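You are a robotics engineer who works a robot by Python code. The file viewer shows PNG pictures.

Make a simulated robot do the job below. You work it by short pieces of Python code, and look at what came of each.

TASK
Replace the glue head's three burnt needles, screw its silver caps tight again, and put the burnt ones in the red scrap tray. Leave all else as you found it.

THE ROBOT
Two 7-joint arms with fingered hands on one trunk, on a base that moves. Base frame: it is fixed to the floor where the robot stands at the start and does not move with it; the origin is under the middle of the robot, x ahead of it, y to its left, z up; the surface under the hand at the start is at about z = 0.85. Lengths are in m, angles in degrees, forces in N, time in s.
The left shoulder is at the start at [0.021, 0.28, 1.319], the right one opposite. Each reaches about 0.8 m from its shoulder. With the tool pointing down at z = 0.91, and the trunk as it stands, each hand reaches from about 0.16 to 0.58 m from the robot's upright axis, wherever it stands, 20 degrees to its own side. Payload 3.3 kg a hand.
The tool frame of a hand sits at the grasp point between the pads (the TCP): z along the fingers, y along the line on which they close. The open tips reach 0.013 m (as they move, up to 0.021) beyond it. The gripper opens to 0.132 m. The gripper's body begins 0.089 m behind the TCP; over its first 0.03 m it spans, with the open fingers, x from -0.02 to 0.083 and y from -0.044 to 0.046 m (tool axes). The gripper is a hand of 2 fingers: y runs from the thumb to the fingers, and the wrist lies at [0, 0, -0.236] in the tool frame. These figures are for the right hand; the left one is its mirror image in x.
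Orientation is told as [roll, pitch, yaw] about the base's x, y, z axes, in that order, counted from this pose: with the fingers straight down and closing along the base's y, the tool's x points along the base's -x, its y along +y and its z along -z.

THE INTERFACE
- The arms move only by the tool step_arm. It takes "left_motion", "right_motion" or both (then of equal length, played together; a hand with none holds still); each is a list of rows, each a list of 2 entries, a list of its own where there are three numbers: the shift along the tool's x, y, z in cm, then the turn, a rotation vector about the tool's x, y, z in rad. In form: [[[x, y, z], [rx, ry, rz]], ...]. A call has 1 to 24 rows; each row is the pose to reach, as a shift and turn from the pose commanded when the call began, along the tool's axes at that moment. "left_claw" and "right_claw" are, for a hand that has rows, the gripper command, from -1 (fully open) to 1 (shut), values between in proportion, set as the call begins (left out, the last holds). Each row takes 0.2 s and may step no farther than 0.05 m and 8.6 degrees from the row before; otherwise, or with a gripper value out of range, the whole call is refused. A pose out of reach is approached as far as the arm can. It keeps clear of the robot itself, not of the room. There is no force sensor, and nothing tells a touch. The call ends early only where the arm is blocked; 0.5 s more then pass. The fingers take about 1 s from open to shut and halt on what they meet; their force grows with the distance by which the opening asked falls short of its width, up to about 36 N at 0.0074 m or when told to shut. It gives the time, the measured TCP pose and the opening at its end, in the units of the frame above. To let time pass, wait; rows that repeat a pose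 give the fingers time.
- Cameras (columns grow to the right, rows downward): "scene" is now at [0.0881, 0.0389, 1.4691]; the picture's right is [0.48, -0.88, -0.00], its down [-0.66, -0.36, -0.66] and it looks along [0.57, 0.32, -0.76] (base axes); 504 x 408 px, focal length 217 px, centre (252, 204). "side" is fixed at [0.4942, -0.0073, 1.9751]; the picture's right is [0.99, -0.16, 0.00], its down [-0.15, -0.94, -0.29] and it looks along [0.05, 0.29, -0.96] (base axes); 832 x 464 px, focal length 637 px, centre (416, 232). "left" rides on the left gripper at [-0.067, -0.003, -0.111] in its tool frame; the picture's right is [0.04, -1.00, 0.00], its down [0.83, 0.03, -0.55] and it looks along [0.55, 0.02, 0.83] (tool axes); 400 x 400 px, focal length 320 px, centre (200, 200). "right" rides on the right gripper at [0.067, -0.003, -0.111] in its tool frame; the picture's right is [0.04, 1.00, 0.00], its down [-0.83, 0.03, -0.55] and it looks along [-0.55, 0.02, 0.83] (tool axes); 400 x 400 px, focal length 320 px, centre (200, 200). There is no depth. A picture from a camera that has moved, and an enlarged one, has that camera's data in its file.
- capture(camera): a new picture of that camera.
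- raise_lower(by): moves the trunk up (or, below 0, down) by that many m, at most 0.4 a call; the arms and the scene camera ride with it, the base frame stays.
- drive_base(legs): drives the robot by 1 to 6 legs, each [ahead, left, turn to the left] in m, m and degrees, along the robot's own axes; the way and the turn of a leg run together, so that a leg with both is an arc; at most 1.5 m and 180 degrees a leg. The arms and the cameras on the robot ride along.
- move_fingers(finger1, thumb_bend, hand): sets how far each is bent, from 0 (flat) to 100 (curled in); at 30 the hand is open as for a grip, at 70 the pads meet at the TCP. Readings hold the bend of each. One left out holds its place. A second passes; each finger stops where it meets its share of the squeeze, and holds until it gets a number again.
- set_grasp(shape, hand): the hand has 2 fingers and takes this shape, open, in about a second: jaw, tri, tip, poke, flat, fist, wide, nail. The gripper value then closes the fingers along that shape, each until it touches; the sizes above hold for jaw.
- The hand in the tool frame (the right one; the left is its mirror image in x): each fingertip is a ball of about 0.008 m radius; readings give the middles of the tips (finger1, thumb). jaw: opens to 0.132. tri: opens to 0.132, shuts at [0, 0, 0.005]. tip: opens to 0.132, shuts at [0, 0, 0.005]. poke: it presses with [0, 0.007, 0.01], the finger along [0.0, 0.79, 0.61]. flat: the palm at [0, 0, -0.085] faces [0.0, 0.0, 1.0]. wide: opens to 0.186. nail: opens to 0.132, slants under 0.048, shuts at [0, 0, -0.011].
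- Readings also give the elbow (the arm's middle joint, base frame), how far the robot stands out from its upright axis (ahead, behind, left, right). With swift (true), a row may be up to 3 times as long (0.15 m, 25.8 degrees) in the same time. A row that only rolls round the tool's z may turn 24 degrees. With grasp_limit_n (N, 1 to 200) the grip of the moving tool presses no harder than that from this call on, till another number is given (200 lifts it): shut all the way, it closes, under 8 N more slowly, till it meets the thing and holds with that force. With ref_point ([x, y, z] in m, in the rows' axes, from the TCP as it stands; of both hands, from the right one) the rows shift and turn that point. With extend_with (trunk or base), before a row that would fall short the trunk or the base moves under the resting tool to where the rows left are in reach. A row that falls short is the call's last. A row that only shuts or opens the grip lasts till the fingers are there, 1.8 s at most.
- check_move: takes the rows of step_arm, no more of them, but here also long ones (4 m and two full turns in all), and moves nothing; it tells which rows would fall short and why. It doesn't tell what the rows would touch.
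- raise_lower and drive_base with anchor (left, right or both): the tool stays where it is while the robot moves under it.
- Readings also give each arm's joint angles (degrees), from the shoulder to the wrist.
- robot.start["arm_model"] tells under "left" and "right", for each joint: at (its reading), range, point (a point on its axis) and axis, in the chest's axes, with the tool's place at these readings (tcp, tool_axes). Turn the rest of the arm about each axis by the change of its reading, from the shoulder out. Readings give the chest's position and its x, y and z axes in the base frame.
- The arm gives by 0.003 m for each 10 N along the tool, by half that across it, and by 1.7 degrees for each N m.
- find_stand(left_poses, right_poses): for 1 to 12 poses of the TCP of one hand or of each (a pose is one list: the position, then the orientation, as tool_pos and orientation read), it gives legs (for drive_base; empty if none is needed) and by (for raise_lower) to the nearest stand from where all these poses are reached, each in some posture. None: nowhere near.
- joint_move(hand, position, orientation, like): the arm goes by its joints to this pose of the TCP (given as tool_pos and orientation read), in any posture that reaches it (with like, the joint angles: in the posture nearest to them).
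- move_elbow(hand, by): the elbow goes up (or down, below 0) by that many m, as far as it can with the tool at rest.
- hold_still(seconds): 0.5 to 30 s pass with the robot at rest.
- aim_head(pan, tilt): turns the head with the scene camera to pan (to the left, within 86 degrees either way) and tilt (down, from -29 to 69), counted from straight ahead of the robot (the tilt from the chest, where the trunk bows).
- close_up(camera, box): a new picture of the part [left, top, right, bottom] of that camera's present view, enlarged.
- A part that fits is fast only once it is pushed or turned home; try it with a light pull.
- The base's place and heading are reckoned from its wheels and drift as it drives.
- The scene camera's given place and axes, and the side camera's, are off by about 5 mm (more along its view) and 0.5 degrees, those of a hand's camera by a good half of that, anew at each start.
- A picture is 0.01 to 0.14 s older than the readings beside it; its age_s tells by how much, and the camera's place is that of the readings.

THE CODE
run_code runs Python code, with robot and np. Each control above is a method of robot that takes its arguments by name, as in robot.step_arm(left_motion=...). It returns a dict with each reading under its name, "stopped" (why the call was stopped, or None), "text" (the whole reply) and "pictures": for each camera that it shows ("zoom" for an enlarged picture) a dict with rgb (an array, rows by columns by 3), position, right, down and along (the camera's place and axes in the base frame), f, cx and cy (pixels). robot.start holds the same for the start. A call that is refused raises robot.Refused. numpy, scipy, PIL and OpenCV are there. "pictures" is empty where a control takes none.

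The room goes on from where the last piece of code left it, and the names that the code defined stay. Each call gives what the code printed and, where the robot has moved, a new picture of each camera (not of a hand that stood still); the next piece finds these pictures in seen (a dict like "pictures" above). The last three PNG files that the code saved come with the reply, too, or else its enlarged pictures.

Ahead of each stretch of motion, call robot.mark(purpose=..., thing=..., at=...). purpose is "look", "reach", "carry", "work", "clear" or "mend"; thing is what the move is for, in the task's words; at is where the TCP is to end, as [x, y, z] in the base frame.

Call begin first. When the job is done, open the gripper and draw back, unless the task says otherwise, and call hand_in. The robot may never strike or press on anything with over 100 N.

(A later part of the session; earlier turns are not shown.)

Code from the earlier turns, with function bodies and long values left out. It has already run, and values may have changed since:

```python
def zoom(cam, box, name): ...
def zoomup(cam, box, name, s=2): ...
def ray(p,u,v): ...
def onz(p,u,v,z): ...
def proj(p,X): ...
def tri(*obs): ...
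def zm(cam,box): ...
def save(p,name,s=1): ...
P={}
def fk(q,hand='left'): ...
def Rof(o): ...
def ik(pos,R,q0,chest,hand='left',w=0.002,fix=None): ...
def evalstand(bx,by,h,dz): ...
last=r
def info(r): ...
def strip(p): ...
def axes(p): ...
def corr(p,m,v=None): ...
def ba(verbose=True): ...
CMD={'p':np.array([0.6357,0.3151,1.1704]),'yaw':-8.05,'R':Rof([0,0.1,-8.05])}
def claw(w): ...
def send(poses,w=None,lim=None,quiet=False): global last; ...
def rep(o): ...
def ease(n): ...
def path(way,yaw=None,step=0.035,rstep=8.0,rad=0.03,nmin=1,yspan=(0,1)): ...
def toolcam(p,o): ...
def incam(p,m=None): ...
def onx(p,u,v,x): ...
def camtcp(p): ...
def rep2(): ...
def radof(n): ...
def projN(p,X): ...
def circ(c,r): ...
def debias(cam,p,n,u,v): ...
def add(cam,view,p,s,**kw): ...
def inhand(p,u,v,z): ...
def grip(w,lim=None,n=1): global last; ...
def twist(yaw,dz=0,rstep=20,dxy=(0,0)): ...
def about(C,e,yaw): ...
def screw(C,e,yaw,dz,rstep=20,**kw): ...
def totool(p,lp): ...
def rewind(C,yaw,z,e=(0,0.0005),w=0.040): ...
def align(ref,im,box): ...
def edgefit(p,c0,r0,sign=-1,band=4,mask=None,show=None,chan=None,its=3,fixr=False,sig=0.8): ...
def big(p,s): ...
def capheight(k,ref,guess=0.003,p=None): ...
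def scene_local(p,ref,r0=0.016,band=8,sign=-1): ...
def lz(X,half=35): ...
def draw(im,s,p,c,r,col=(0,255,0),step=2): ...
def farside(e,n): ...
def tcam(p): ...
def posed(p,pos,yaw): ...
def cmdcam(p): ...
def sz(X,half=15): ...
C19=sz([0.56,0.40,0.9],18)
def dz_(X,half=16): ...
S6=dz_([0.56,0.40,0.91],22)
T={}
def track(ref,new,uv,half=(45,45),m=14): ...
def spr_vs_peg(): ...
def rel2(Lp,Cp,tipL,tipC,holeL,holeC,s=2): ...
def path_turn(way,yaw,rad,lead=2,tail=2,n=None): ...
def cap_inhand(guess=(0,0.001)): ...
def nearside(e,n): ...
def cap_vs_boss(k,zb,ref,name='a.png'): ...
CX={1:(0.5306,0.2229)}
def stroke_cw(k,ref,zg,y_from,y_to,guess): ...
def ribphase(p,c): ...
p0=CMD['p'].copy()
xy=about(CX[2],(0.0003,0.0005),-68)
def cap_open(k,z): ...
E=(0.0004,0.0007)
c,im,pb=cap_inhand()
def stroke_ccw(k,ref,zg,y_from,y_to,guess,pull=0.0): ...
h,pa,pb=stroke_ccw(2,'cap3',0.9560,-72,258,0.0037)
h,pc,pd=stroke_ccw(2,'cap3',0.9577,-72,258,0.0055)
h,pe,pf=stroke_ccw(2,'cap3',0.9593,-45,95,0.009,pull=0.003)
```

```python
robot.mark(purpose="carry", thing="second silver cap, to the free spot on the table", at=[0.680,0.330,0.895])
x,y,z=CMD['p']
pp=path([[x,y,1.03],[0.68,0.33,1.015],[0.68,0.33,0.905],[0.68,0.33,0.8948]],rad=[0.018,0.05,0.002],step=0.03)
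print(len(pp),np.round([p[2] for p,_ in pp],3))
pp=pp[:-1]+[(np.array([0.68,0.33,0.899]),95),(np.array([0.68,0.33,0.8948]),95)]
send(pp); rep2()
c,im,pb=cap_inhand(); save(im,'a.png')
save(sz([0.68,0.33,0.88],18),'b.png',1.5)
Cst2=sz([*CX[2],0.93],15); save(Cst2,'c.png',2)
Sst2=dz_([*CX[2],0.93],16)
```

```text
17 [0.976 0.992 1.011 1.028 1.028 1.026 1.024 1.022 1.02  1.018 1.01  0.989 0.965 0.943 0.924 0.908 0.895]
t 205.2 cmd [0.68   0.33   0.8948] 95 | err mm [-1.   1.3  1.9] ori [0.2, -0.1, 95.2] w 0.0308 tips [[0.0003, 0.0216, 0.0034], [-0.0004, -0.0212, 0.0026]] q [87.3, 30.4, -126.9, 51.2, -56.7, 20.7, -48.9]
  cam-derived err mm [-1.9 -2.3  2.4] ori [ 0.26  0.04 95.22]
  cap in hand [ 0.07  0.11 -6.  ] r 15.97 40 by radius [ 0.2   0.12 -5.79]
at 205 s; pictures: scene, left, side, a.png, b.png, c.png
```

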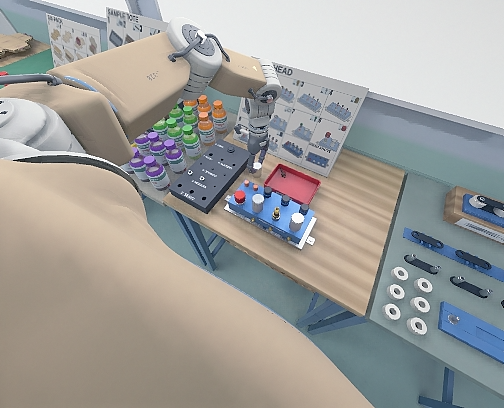

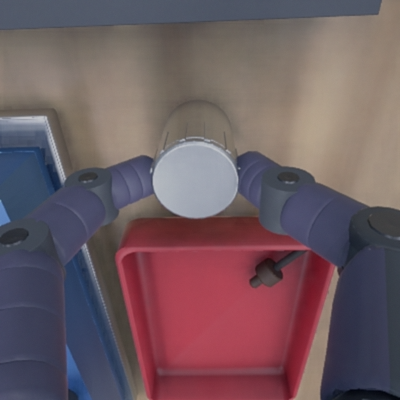

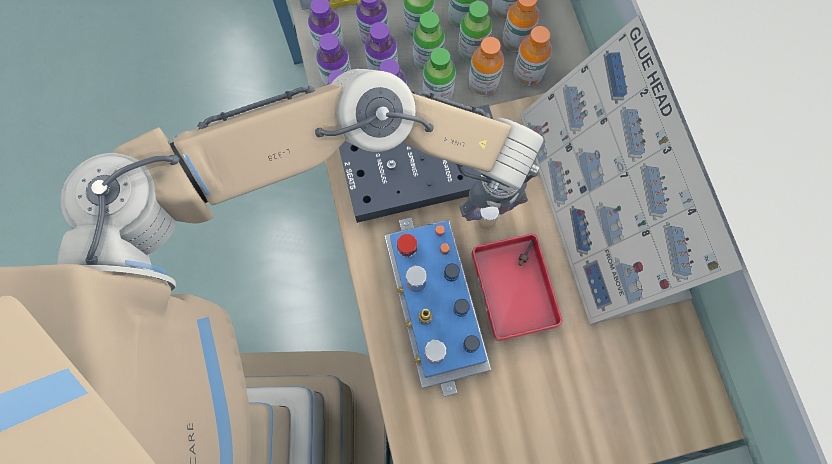

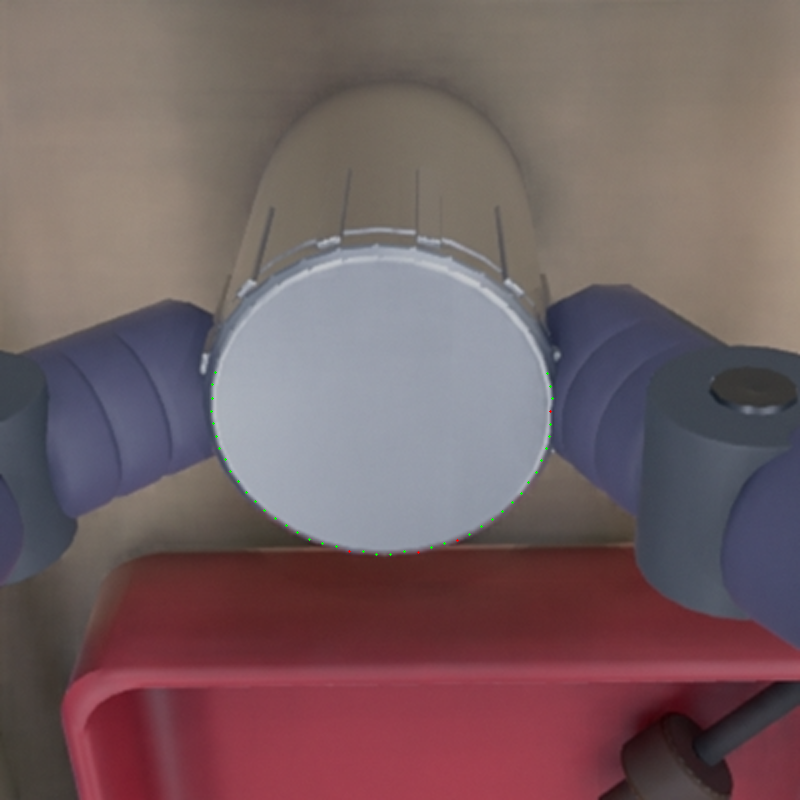

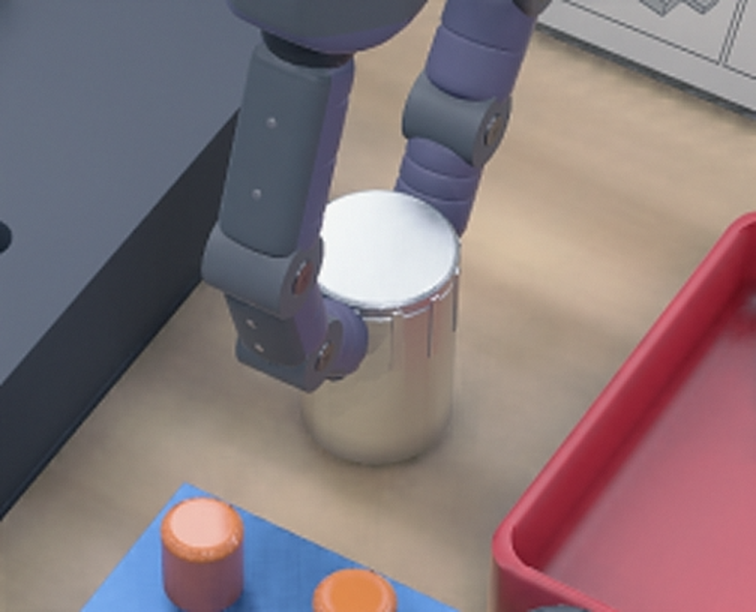

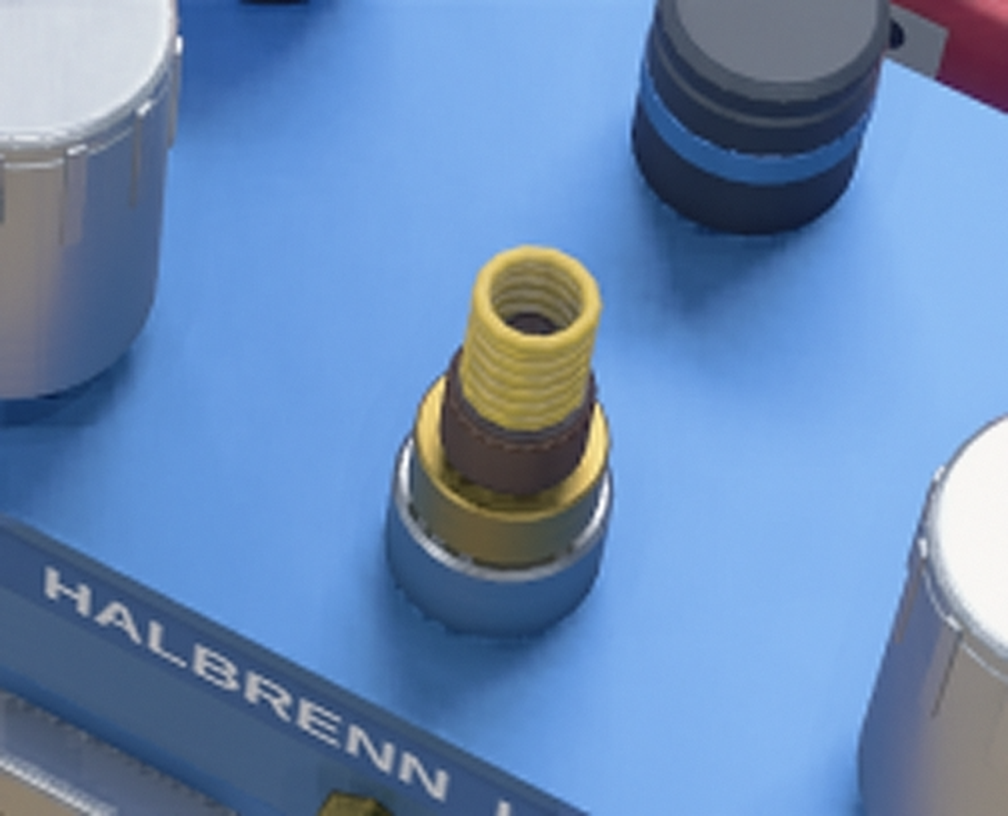

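```python
def release(w,thing,up=0.03,hold=2,first=0.001):
    p0=CMD['p'].copy(); y=CMD['yaw']
    robot.mark(purpose="clear", thing=thing, at=[float(v) for v in p0+[0,0,up]])
    rows=[(p0+[0,0,first*(i+1)/hold],y) for i in range(hold)]
    if up>first: rows+=[(p0+[0,0,first+(up-first)*s],y) for s in (0.2,0.55,1.0)]
    return send(rows,w=w)
def show_stack(k,circles,half=55,zc=0.945):
    La=lz([*CX[k],zc],half); im=big(La,2)
    for z,r_ in circles: draw(im,2,La,[*CMD['p'][:2],z],r_)
    return La,im
release(0.044,"second silver cap",up=0.028)
robot.mark(purpose="reach", thing="second spring", at=[0.5362,0.1617,0.9525])
send(path([[0.68,0.33,1.0],[0.5362,0.1617,1.005],[0.5362,0.1617,0.9525]],rad=[0.05,0.03]),w=0.026); rep2()
La,im=show_stack(2,[(0.953,0.0067),(0.9371,0.008),(0.9265,0.0105),(0.9155,0.012)]); save(im,'a.png')
save(sz([*CX[2],0.935],15),'b.png',2)
```

```text
t 207.3 cmd [0.68   0.33   0.9228] 95 | err mm [ 0.1 -1.3  1. ] ori [0.1, -0.1, 95.3] w 0.045 tips [[-0.0001, 0.0306, 0.005], [0.0003, -0.0304, 0.0054]] q [91.5, 32.4, -126.0, 55.8, -60.0, 19.7, -48.3]
t 210.8 cmd [0.5362 0.1617 0.9525] 95.0 | err mm [ 0.4 -1.5  0.3] ori [0.2, -0.2, 95.3] w 0.0268 tips [[0.0, 0.021, 0.0054], [-0.0009, -0.0215, 0.0044]] q [95.9, 28.2, -114.7, 107.0, -67.5, -1.6, 0.6]
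  cam-derived err mm [-0.4 -2.9 -0.2] ori [ 0.26 -0.02 95.26]
at 211 s; pictures: scene, left, side, a.png, b.png
```

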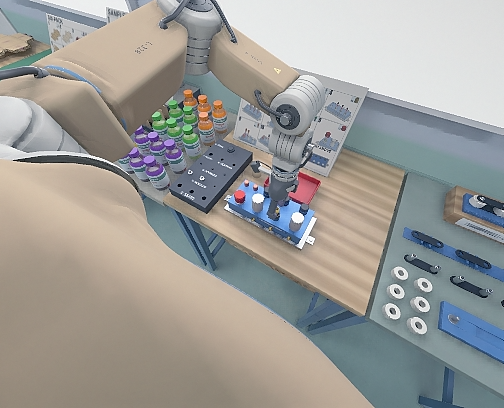

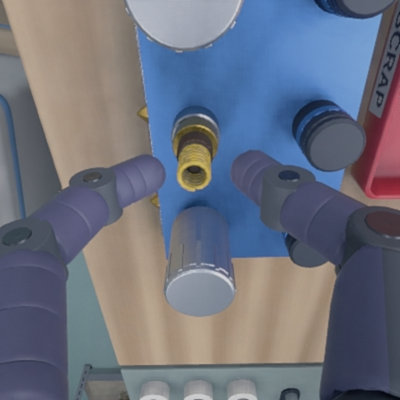

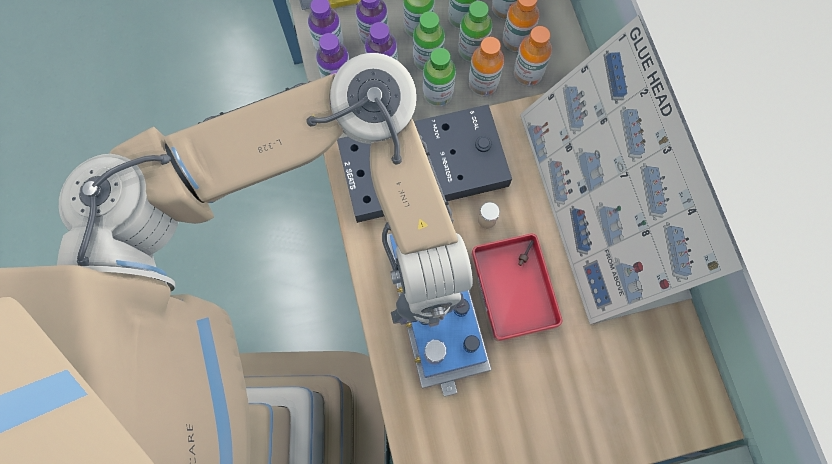

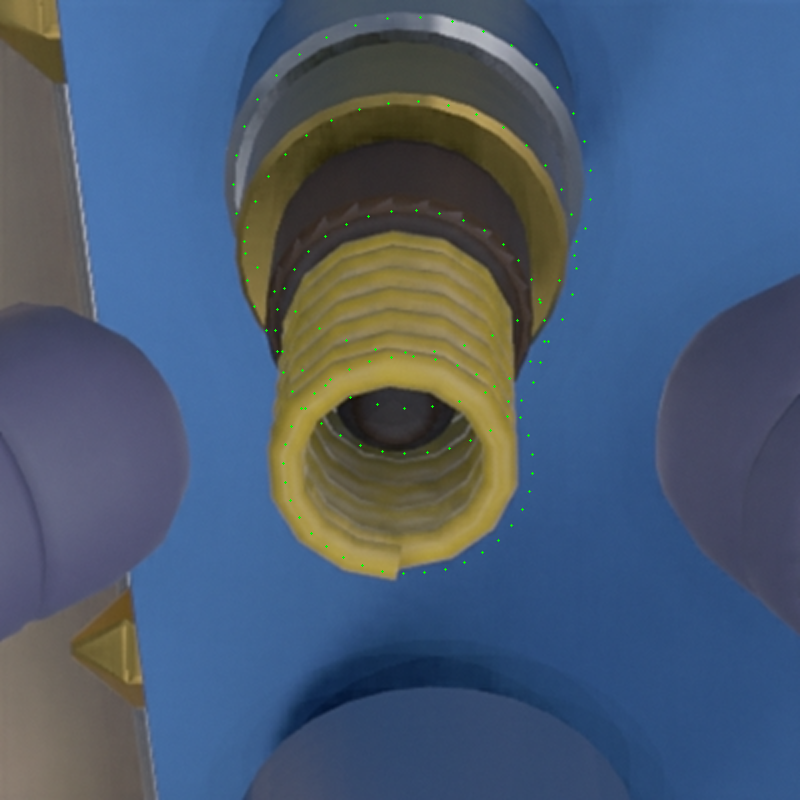

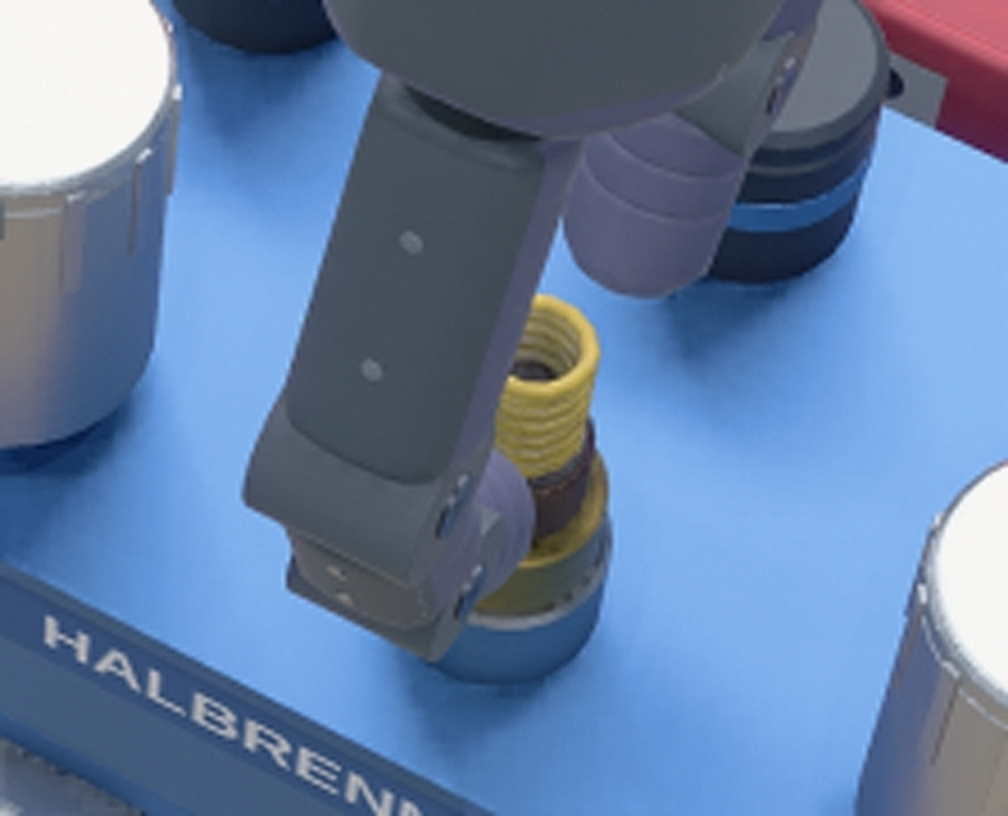

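```python
p1=CMD['p']+[-0.0007,0.0003,0]
send([(p1,95)]*4,w=0,lim=6)
Lg=lz(CMD['p']+[0,0,-0.005],50)
robot.mark(purpose="carry", thing="second spring, to the peg on the parts tray", at=[0.584,0.400,0.905])
def lift_rows(dz,steps=(0.003,0.008,0.015)):
    return [(CMD['p']+[0,0,s],CMD['yaw']) for s in steps if s<dz]
def chain(pre,way,**kw):
    """rows pre, then a path from their end"""
    keep=CMD['p'].copy(); CMD['p']=np.array(pre[-1][0]); pp=path(way,**kw); CMD['p']=keep; return pre+pp
pp=chain(lift_rows(0.02),[[p1[0],p1[1],1.0],[0.5838,0.3998,0.985],[0.5838,0.3998,0.921]],rad=[0.015,0.045])
pp+=[(np.array([0.5838,0.3998,0.9165]),95),(np.array([0.5838,0.3998,0.9138]),95)]
send(pp); rep2()
d=spr_vs_peg()
La=lz(CMD['p']+[0,0,-0.005],50); save(np.hstack([Lg['rgb'],La['rgb']]),'c.png',1.5)
```

```text
t 212.6 cmd [0.5355 0.162  0.9525] 95 | err mm [ 0.7 -0.6  0.1] ori [0.1, -0.2, 95.2] w 0.0102 tips [[0.0002, 0.0122, 0.0048], [0.0003, -0.0144, 0.0029]] q [95.9, 28.4, -114.6, 107.3, -67.6, -1.7, 0.7]
t 216.9 cmd [0.5838 0.3998 0.9138] 95 | err mm [-0.7  0.3  0.3] ori [0.1, -0.2, 95.2] w 0.0102 tips [[0.0002, 0.0122, 0.0048], [0.0003, -0.0144, 0.0029]] q [94.4, 57.8, -123.8, 86.7, -59.9, 3.8, -47.6]
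  cam-derived err mm [-2.4 -1.2  1.1] ori [ 0.15 -0.04 95.18]
spring - peg [  4.41 -47.76  15.27] 0.56 0.98 0.94
at 217 s; pictures: scene, left, side, a.png, b.png, c.png
```

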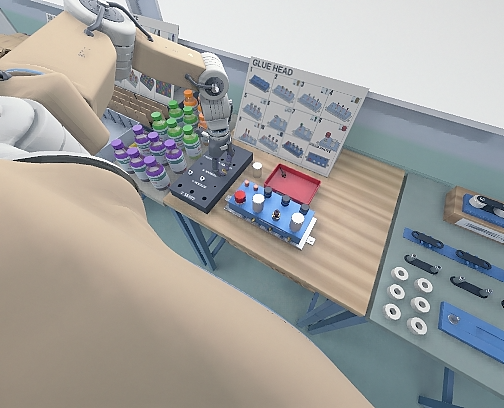

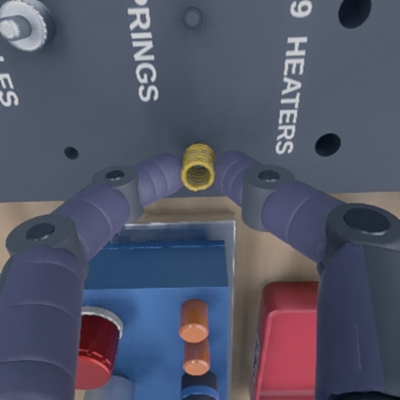

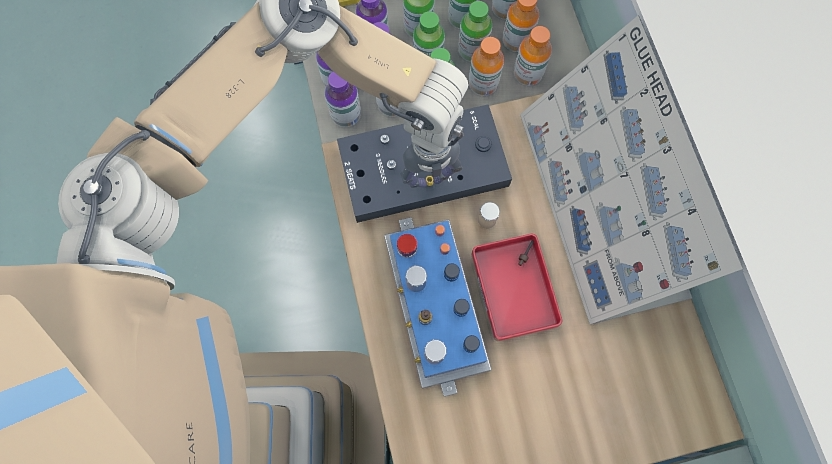

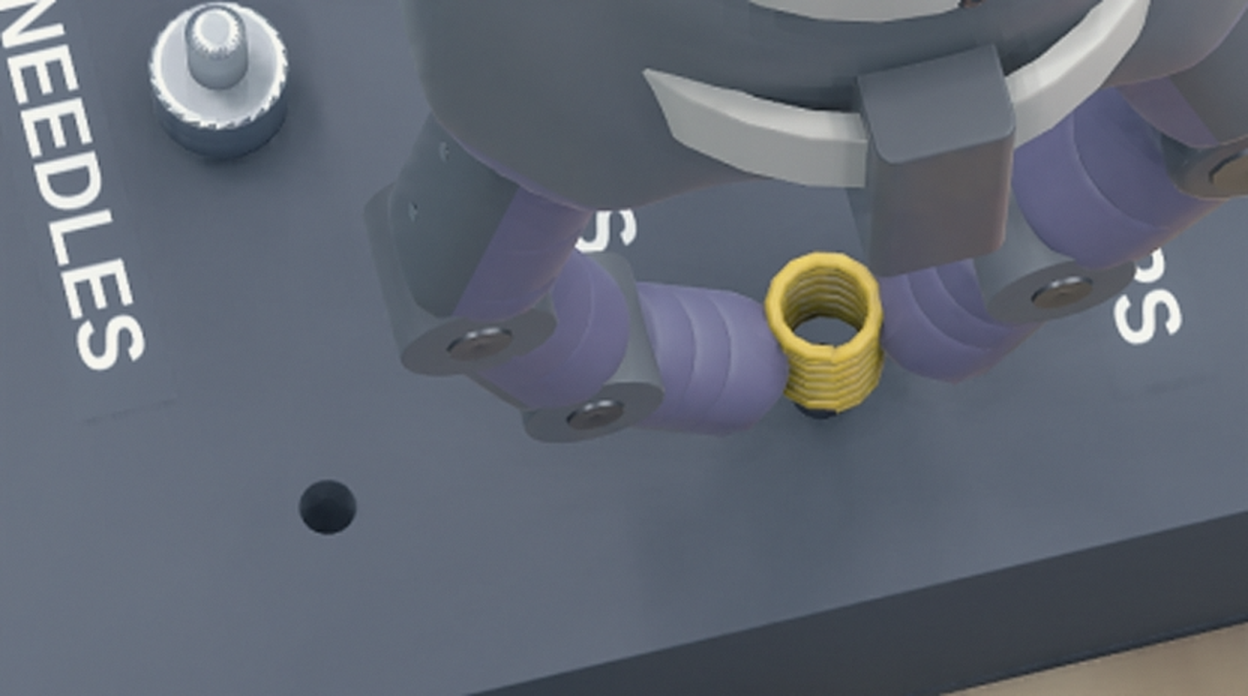

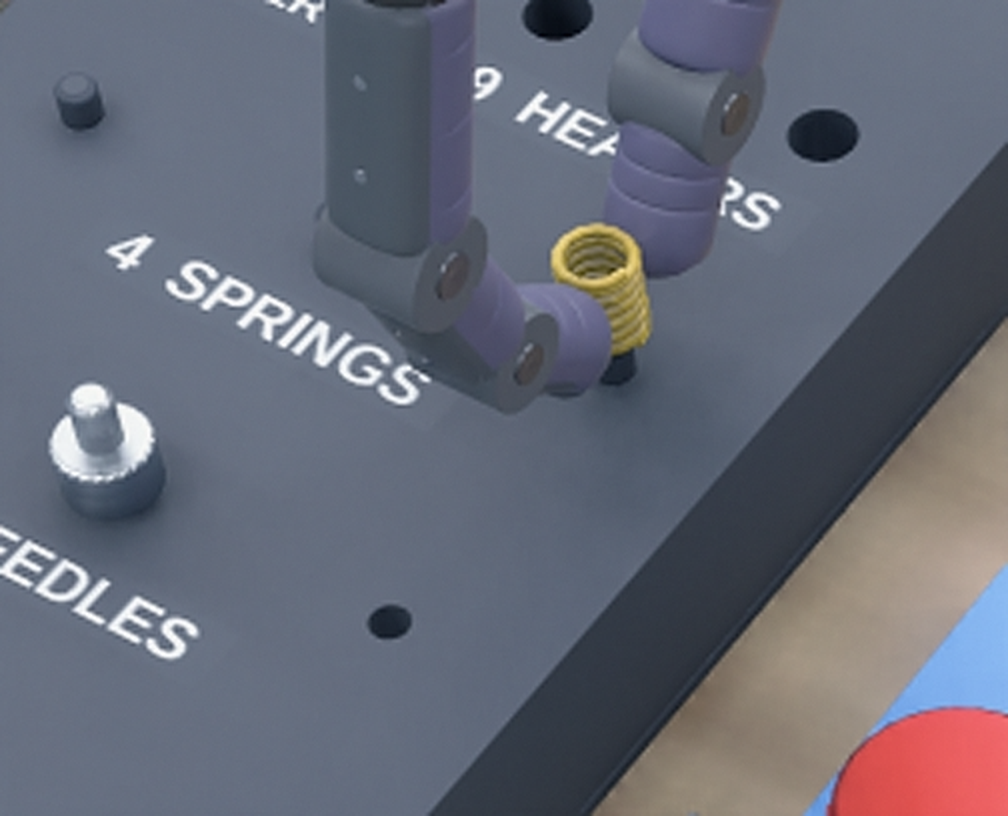

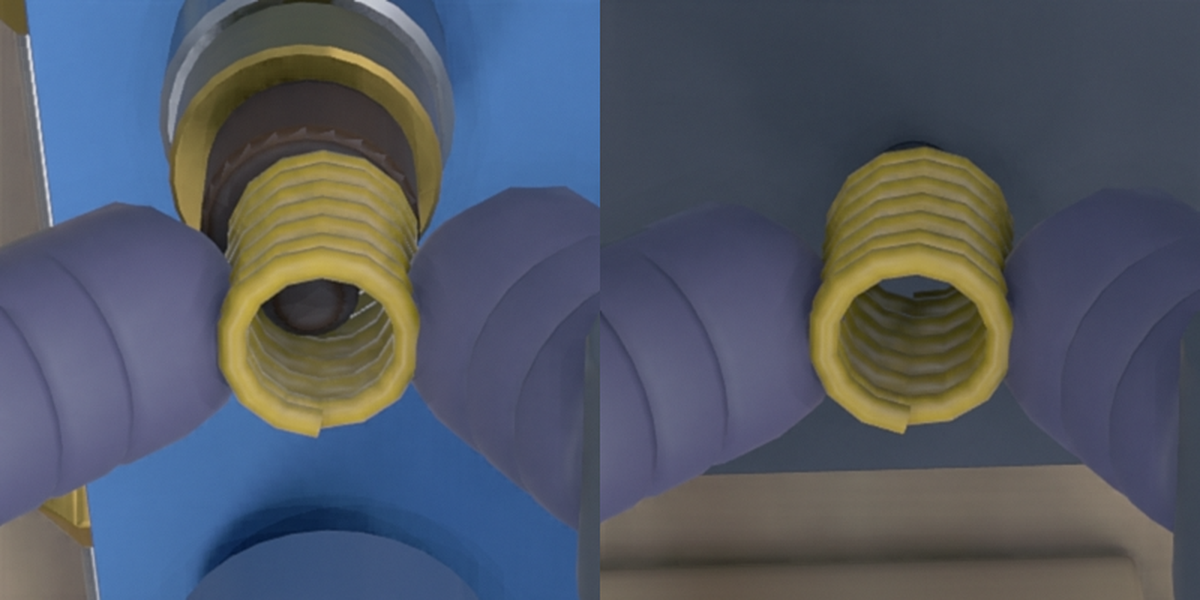

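```python
HREF,_,_n=edgefit(C19,P['heat2'],0.0052,sign=1,band=8); print(HREF,_n)
def spr_vs_peg(show=True):
    S=dz_([0.56,0.40,0.91],22); C=sz([0.56,0.40,0.9],18)
    a,qa=track(S6['rgb'],S['rgb'],(827/1.5,247/1.5),(40,38)); b,qb=track(C19['rgb'],C['rgb'],(574/2,193/2),(22,16))
    h,_,n=edgefit(C,P['heat2'],0.0052,sign=1,band=10,its=4); C['position']=C['position']-(h-HREF)
    X,e=tri((S6,*a),(C,*b)); print('spring - peg',np.round((X-T['peg'])*1000,2),round(e[0]*1000,2),qa,qb,n,np.round((h-HREF)*1000,1))
    if show: save(S,'a.png'); save(C,'b.png',1.5)
    return X-T['peg']
d=spr_vs_peg(False)
print(last['chest position'],last['robot x, y, heading'],last['chest axes'])
```

```text
[0.6395 0.4048 0.891 ] 72
spring - peg [ 0.15  0.52 18.46] 0.01 0.98 0.94 72 [-0.1  0.1  0. ]
[0.1595, -0.0096, 1.3244] [0.1535, -0.0119, -8.1] [[0.9904, -0.1377, -0.0083], [0.1377, 0.9905, -0.0008], [0.0084, -0.0004, 1.0]]
at 217 s; pictures: 487_zoom.png, 489_zoom.png
```

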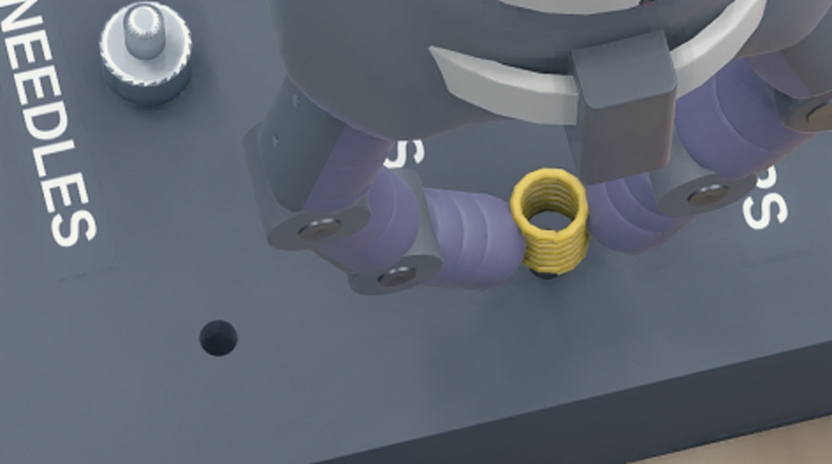

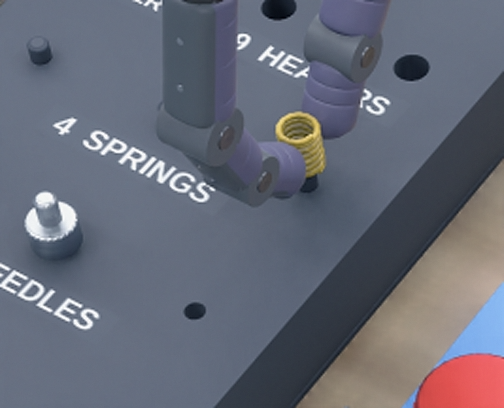

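```python
x,y,z=CMD['p']
send([([x-0.0002,y-0.0005,zz],95) for zz in (0.9125,0.910,0.9072,0.9050)])
d=spr_vs_peg()
assert d[2]<0.011 and np.linalg.norm(d[:2])<0.0015
SPRPARK2=CMD['p'].copy()
release(0.027,"second spring",up=0.0008,first=0.0008)
robot.mark(purpose="reach", thing="second burnt needle", at=[0.5358,0.162,0.9392])
send(path([[x,y,0.985],[0.5360,0.1620,1.0],[0.5360,0.1620,0.9392]],rad=[0.04,0.025])); rep2()
La,im=show_stack(2,[(0.9477,0.002),(0.9371,0.008),(0.9265,0.0105),(0.9155,0.012)],zc=0.935); save(im,'c.png')
```

```text
t 218.1 cmd [0.5836 0.3993 0.905 ] 95 | err mm [ 1.1 -0.6  1.4] ori [0.2, -0.1, 95.2] w 0.0103 tips [[0.0002, 0.0122, 0.0048], [0.0003, -0.0144, 0.0029]] q [92.9, 57.0, -123.8, 85.4, -58.6, 3.8, -47.9]
spring - peg [ 1.18 -0.02 10.33] 0.02 0.93 0.92 72 [-0.1 -0.   0. ]
t 219.4 cmd [0.5836 0.3993 0.9058] 95 | err mm [-0.6  0.7  2.1] ori [0.2, -0.1, 95.2] w 0.0274 tips [[0.0, 0.0213, 0.0052], [-0.0001, -0.0223, 0.0041]] q [93.0, 57.3, -123.7, 85.9, -58.7, 3.6, -47.7]
t 223.3 cmd [0.536  0.162  0.9392] 95.0 | err mm [-0.3  1.   0.1] ori [0.2, -0.2, 95.2] w 0.0274 tips [[0.0, 0.0213, 0.0052], [-0.0001, -0.0223, 0.0041]] q [93.7, 28.3, -115.2, 106.0, -66.5, -3.5, -0.6]
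  cam-derived err mm [-1.3 -1.3 -0. ] ori [ 0.25 -0.04 95.15]
at 223 s; pictures: scene, left, side, a.png, b.png, c.png
```

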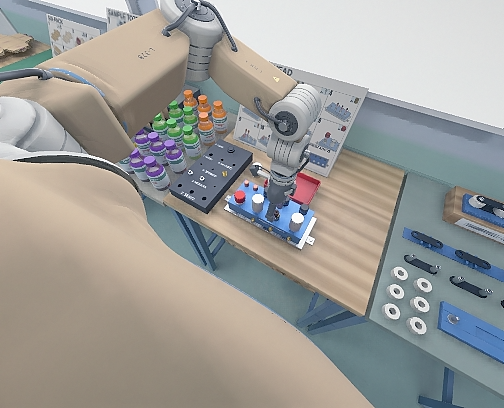

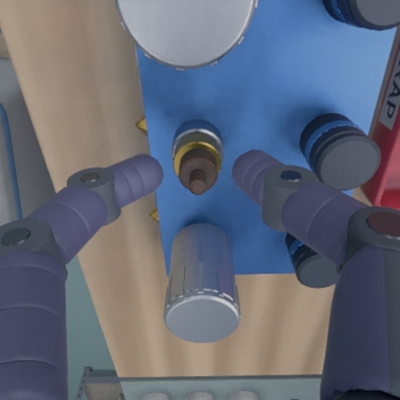

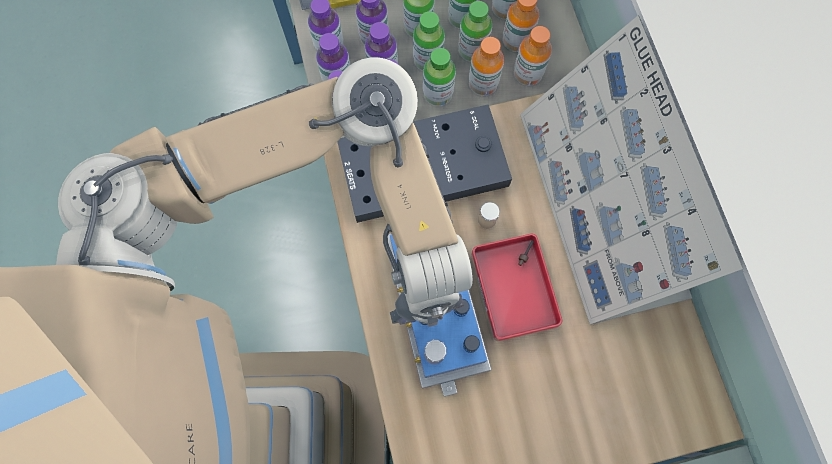

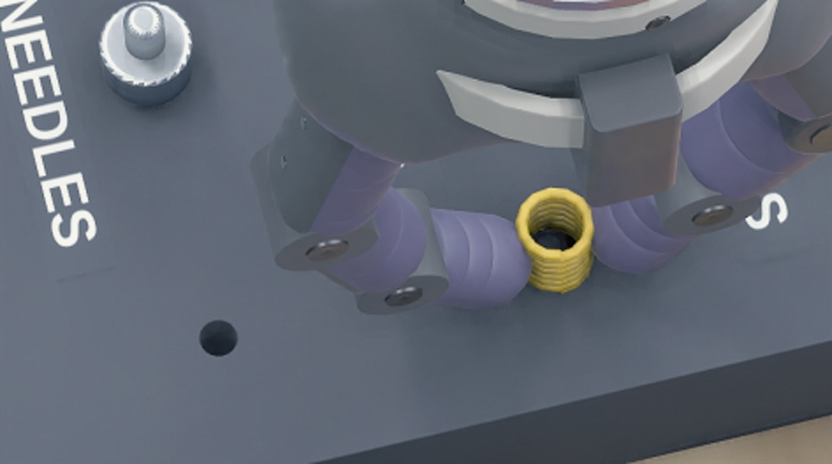

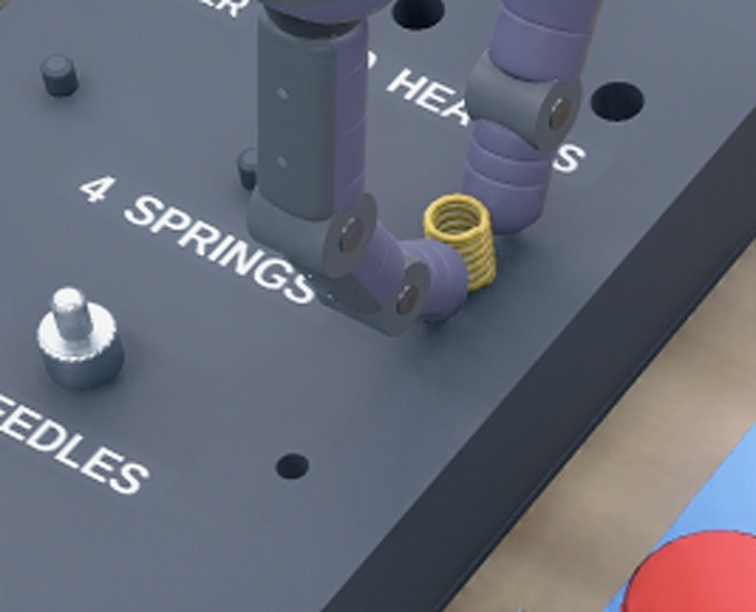

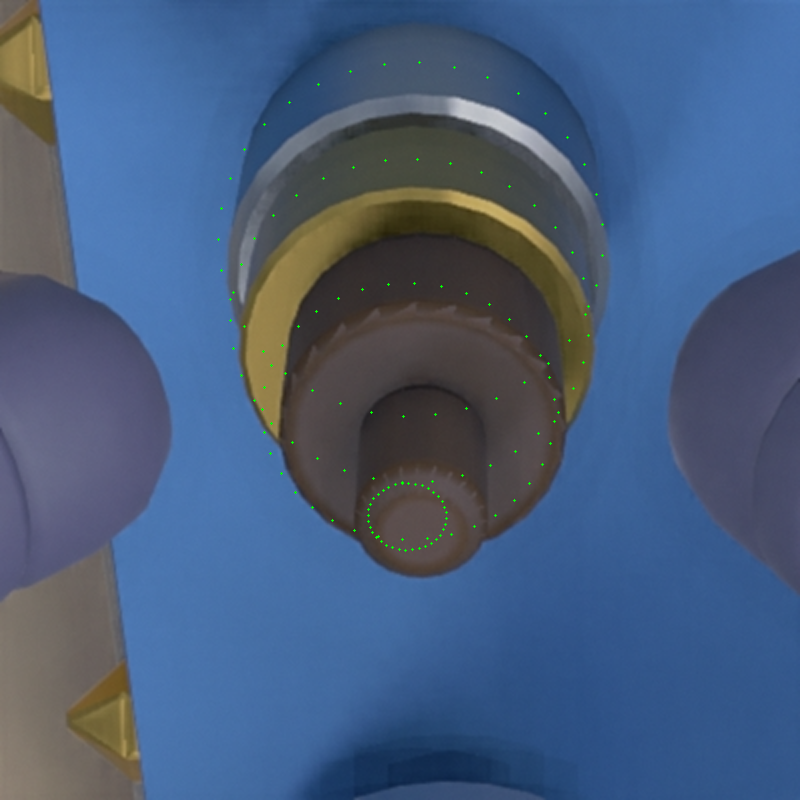

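```python
p1=CMD['p']+[0.0001,-0.0008,-0.0003]
send([(p1,95)]*2); grip(0,lim=10)
Lng2=lz([*CX[2],0.935],55)
robot.mark(purpose="carry", thing="second burnt needle, to the red scrap tray", at=[0.695,0.18,0.9015])
send(path([CMD['p']+[0,0,0.038]],step=0.009)); rep2()
Lout2=lz(CMD['p']+[0,0,-0.022],55); OUTP2=CMD['p'].copy()
save(np.hstack([Lng2['rgb'],Lout2['rgb']]),'a.png',2)
Cout2=sz([*CX[2],0.94],15); save(Cout2,'b.png',2)
```

```text
t 223.8 cmd [0.5361 0.1612 0.9389] 95 | err mm [-0.6 -0.2  2. ] ori [0.1, -0.2, 95.2] w 0.0274 tips [[0.0, 0.0213, 0.0052], [-0.0001, -0.0223, 0.0041]] q [93.6, 28.0, -115.2, 105.9, -66.5, -3.5, -0.4]
t 225.3 cmd [0.5361 0.1612 0.9389] 95 | err mm [-0.6 -0.2  1.9] ori [0.1, -0.2, 95.2] w 0.0112 tips [[0.0008, 0.0128, 0.0051], [0.0001, -0.0141, 0.0049]] q [93.6, 28.0, -115.2, 105.9, -66.5, -3.5, -0.4]
t 226.9 cmd [0.5361 0.1612 0.9769] 95.0 | err mm [0.1 0.9 2.5] ori [0.1, -0.2, 95.3] w 0.0122 tips [[0.0008, 0.0128, 0.0051], [-0.0002, -0.0146, 0.0042]] q [98.7, 29.5, -112.3, 109.7, -70.5, 0.8, 2.1]
  cam-derived err mm [-0.9 -0.7  0.5] ori [ 0.16 -0.04 95.18]
at 227 s; pictures: scene, left, side, a.png, b.png
```

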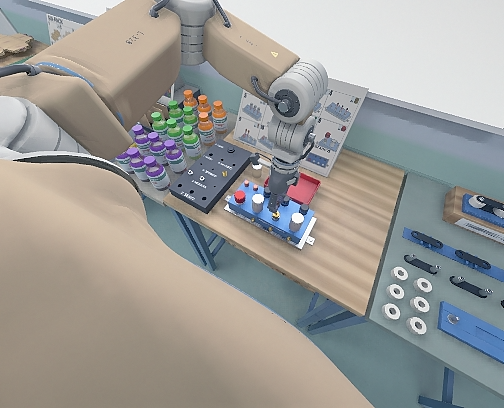

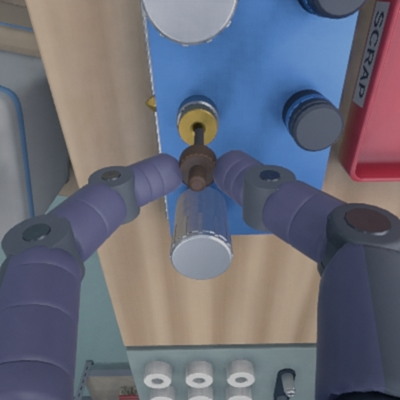

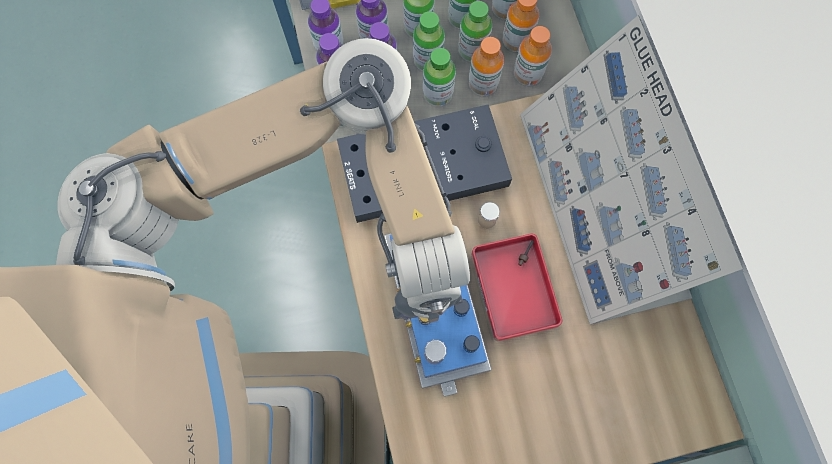

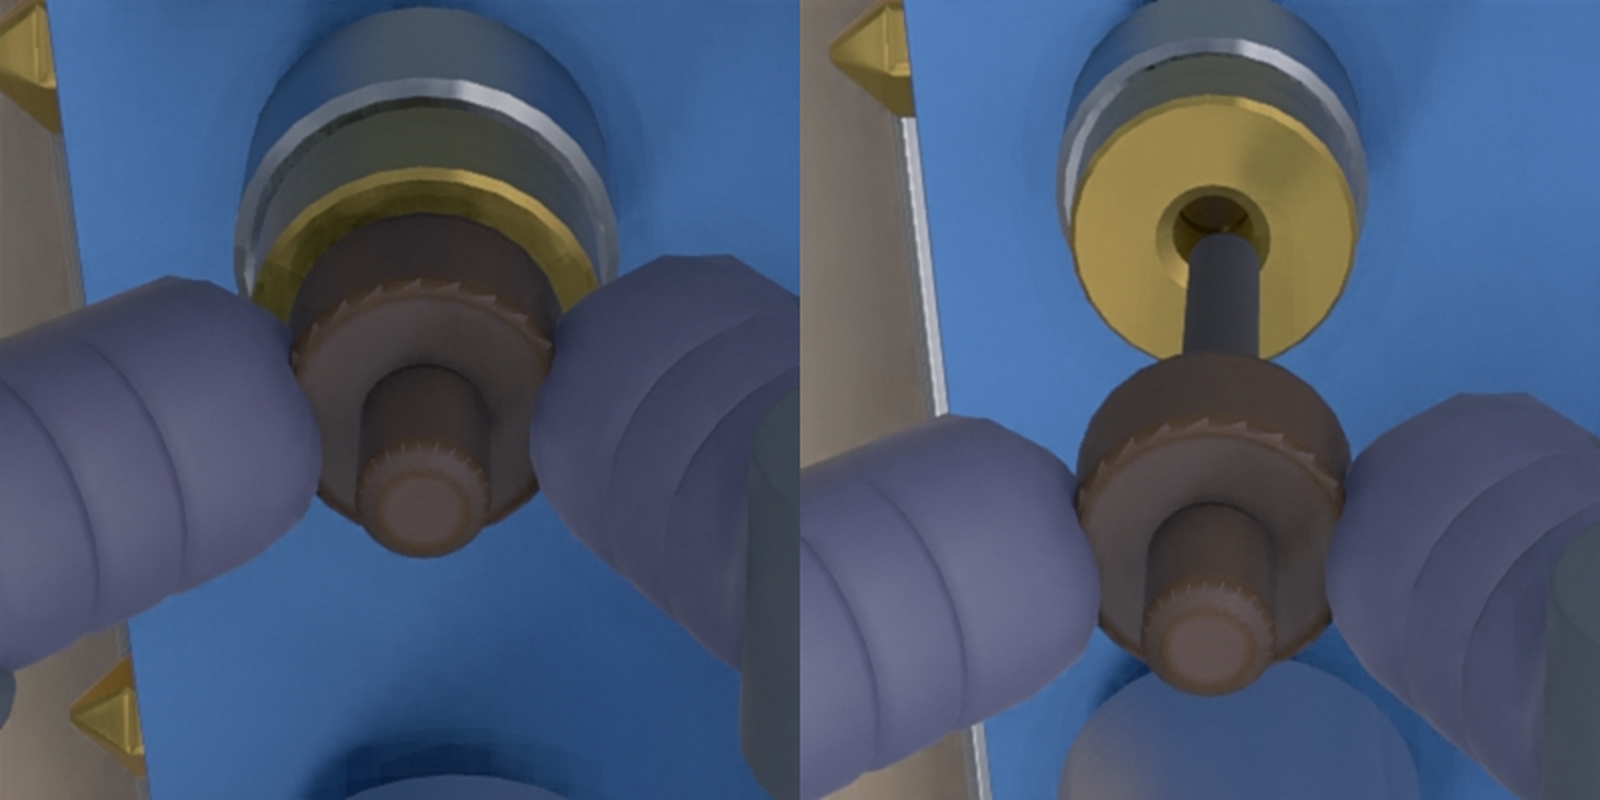

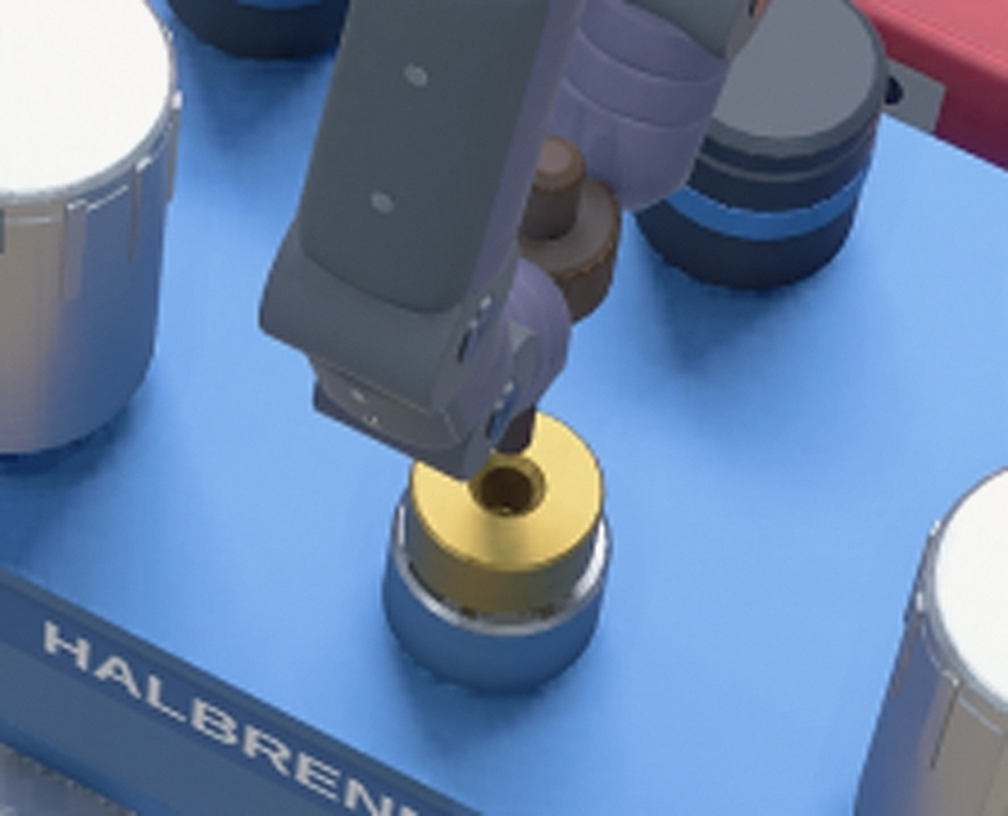

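```python
x,y,z=CMD['p']
pp=path([[x+0.014,y,0.994],[0.695,0.185,0.985],[0.695,0.185,0.906]],rad=[0.015,0.045])+[(np.array([0.695,0.185,0.9012]),95)]
send(pp); rep2()
release(0.034,"second burnt needle",up=0.006,hold=3,first=0.006)
save(zm('left',[0,0,400,400]),'c.png',1.5)
N2=np.array([0.5214,0.4476])
robot.mark(purpose="reach", thing="second new needle", at=[N2[0],N2[1],0.9025])
pp=path([[0.695,0.185,0.98],[N2[0],N2[1],0.99],[N2[0],N2[1],0.915]],rad=[0.04,0.045])+[(np.array([*N2,0.908]),95),(np.array([*N2,0.9030]),95)]
send(pp,w=0.028); rep2()
La=lz([*N2,0.90],55); im=big(La,2)
for z,r_ in [(0.9112,0.002),(0.9,0.008),(0.891,0.008)]: draw(im,2,La,[*CMD['p'][:2],z],r_)
save(im,'a.png')
save(sz([*N2,0.9],14),'b.png',1.5)
```

```text
t 230.1 cmd [0.695  0.185  0.9012] 95 | err mm [0.  0.2 2. ] ori [0.1, -0.2, 95.2] w 0.0121 tips [[0.0008, 0.0128, 0.0051], [-0.0004, -0.0153, 0.005]] q [85.2, 7.9, -127.7, 37.8, -60.1, 25.7, -38.3]
  cam-derived err mm [-0.2 -2.9  2.1] ori [ 0.1   0.01 95.08]
t 231.1 cmd [0.695  0.185  0.9072] 95 | err mm [-0.8  1.7  1.4] ori [0.1, -0.2, 95.3] w 0.032 tips [[-0.0003, 0.0244, 0.0057], [-0.0004, -0.0251, 0.0056]] q [86.3, 9.2, -126.4, 40.4, -60.9, 24.3, -37.9]
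t 235.7 cmd [0.5214 0.4476 0.903 ] 95 | err mm [-1.  -1.3  2.9] ori [0.2, -0.1, 95.3] w 0.028 tips [[-0.0001, 0.0224, 0.0056], [-0.0003, -0.0223, 0.0045]] q [93.1, 72.3, -122.6, 96.5, -60.1, -2.4, -53.5]
  cam-derived err mm [-1.  -2.8 -0. ] ori [ 0.26 -0.01 95.23]
at 236 s; pictures: scene, left, side, c.png, a.png, b.png
```

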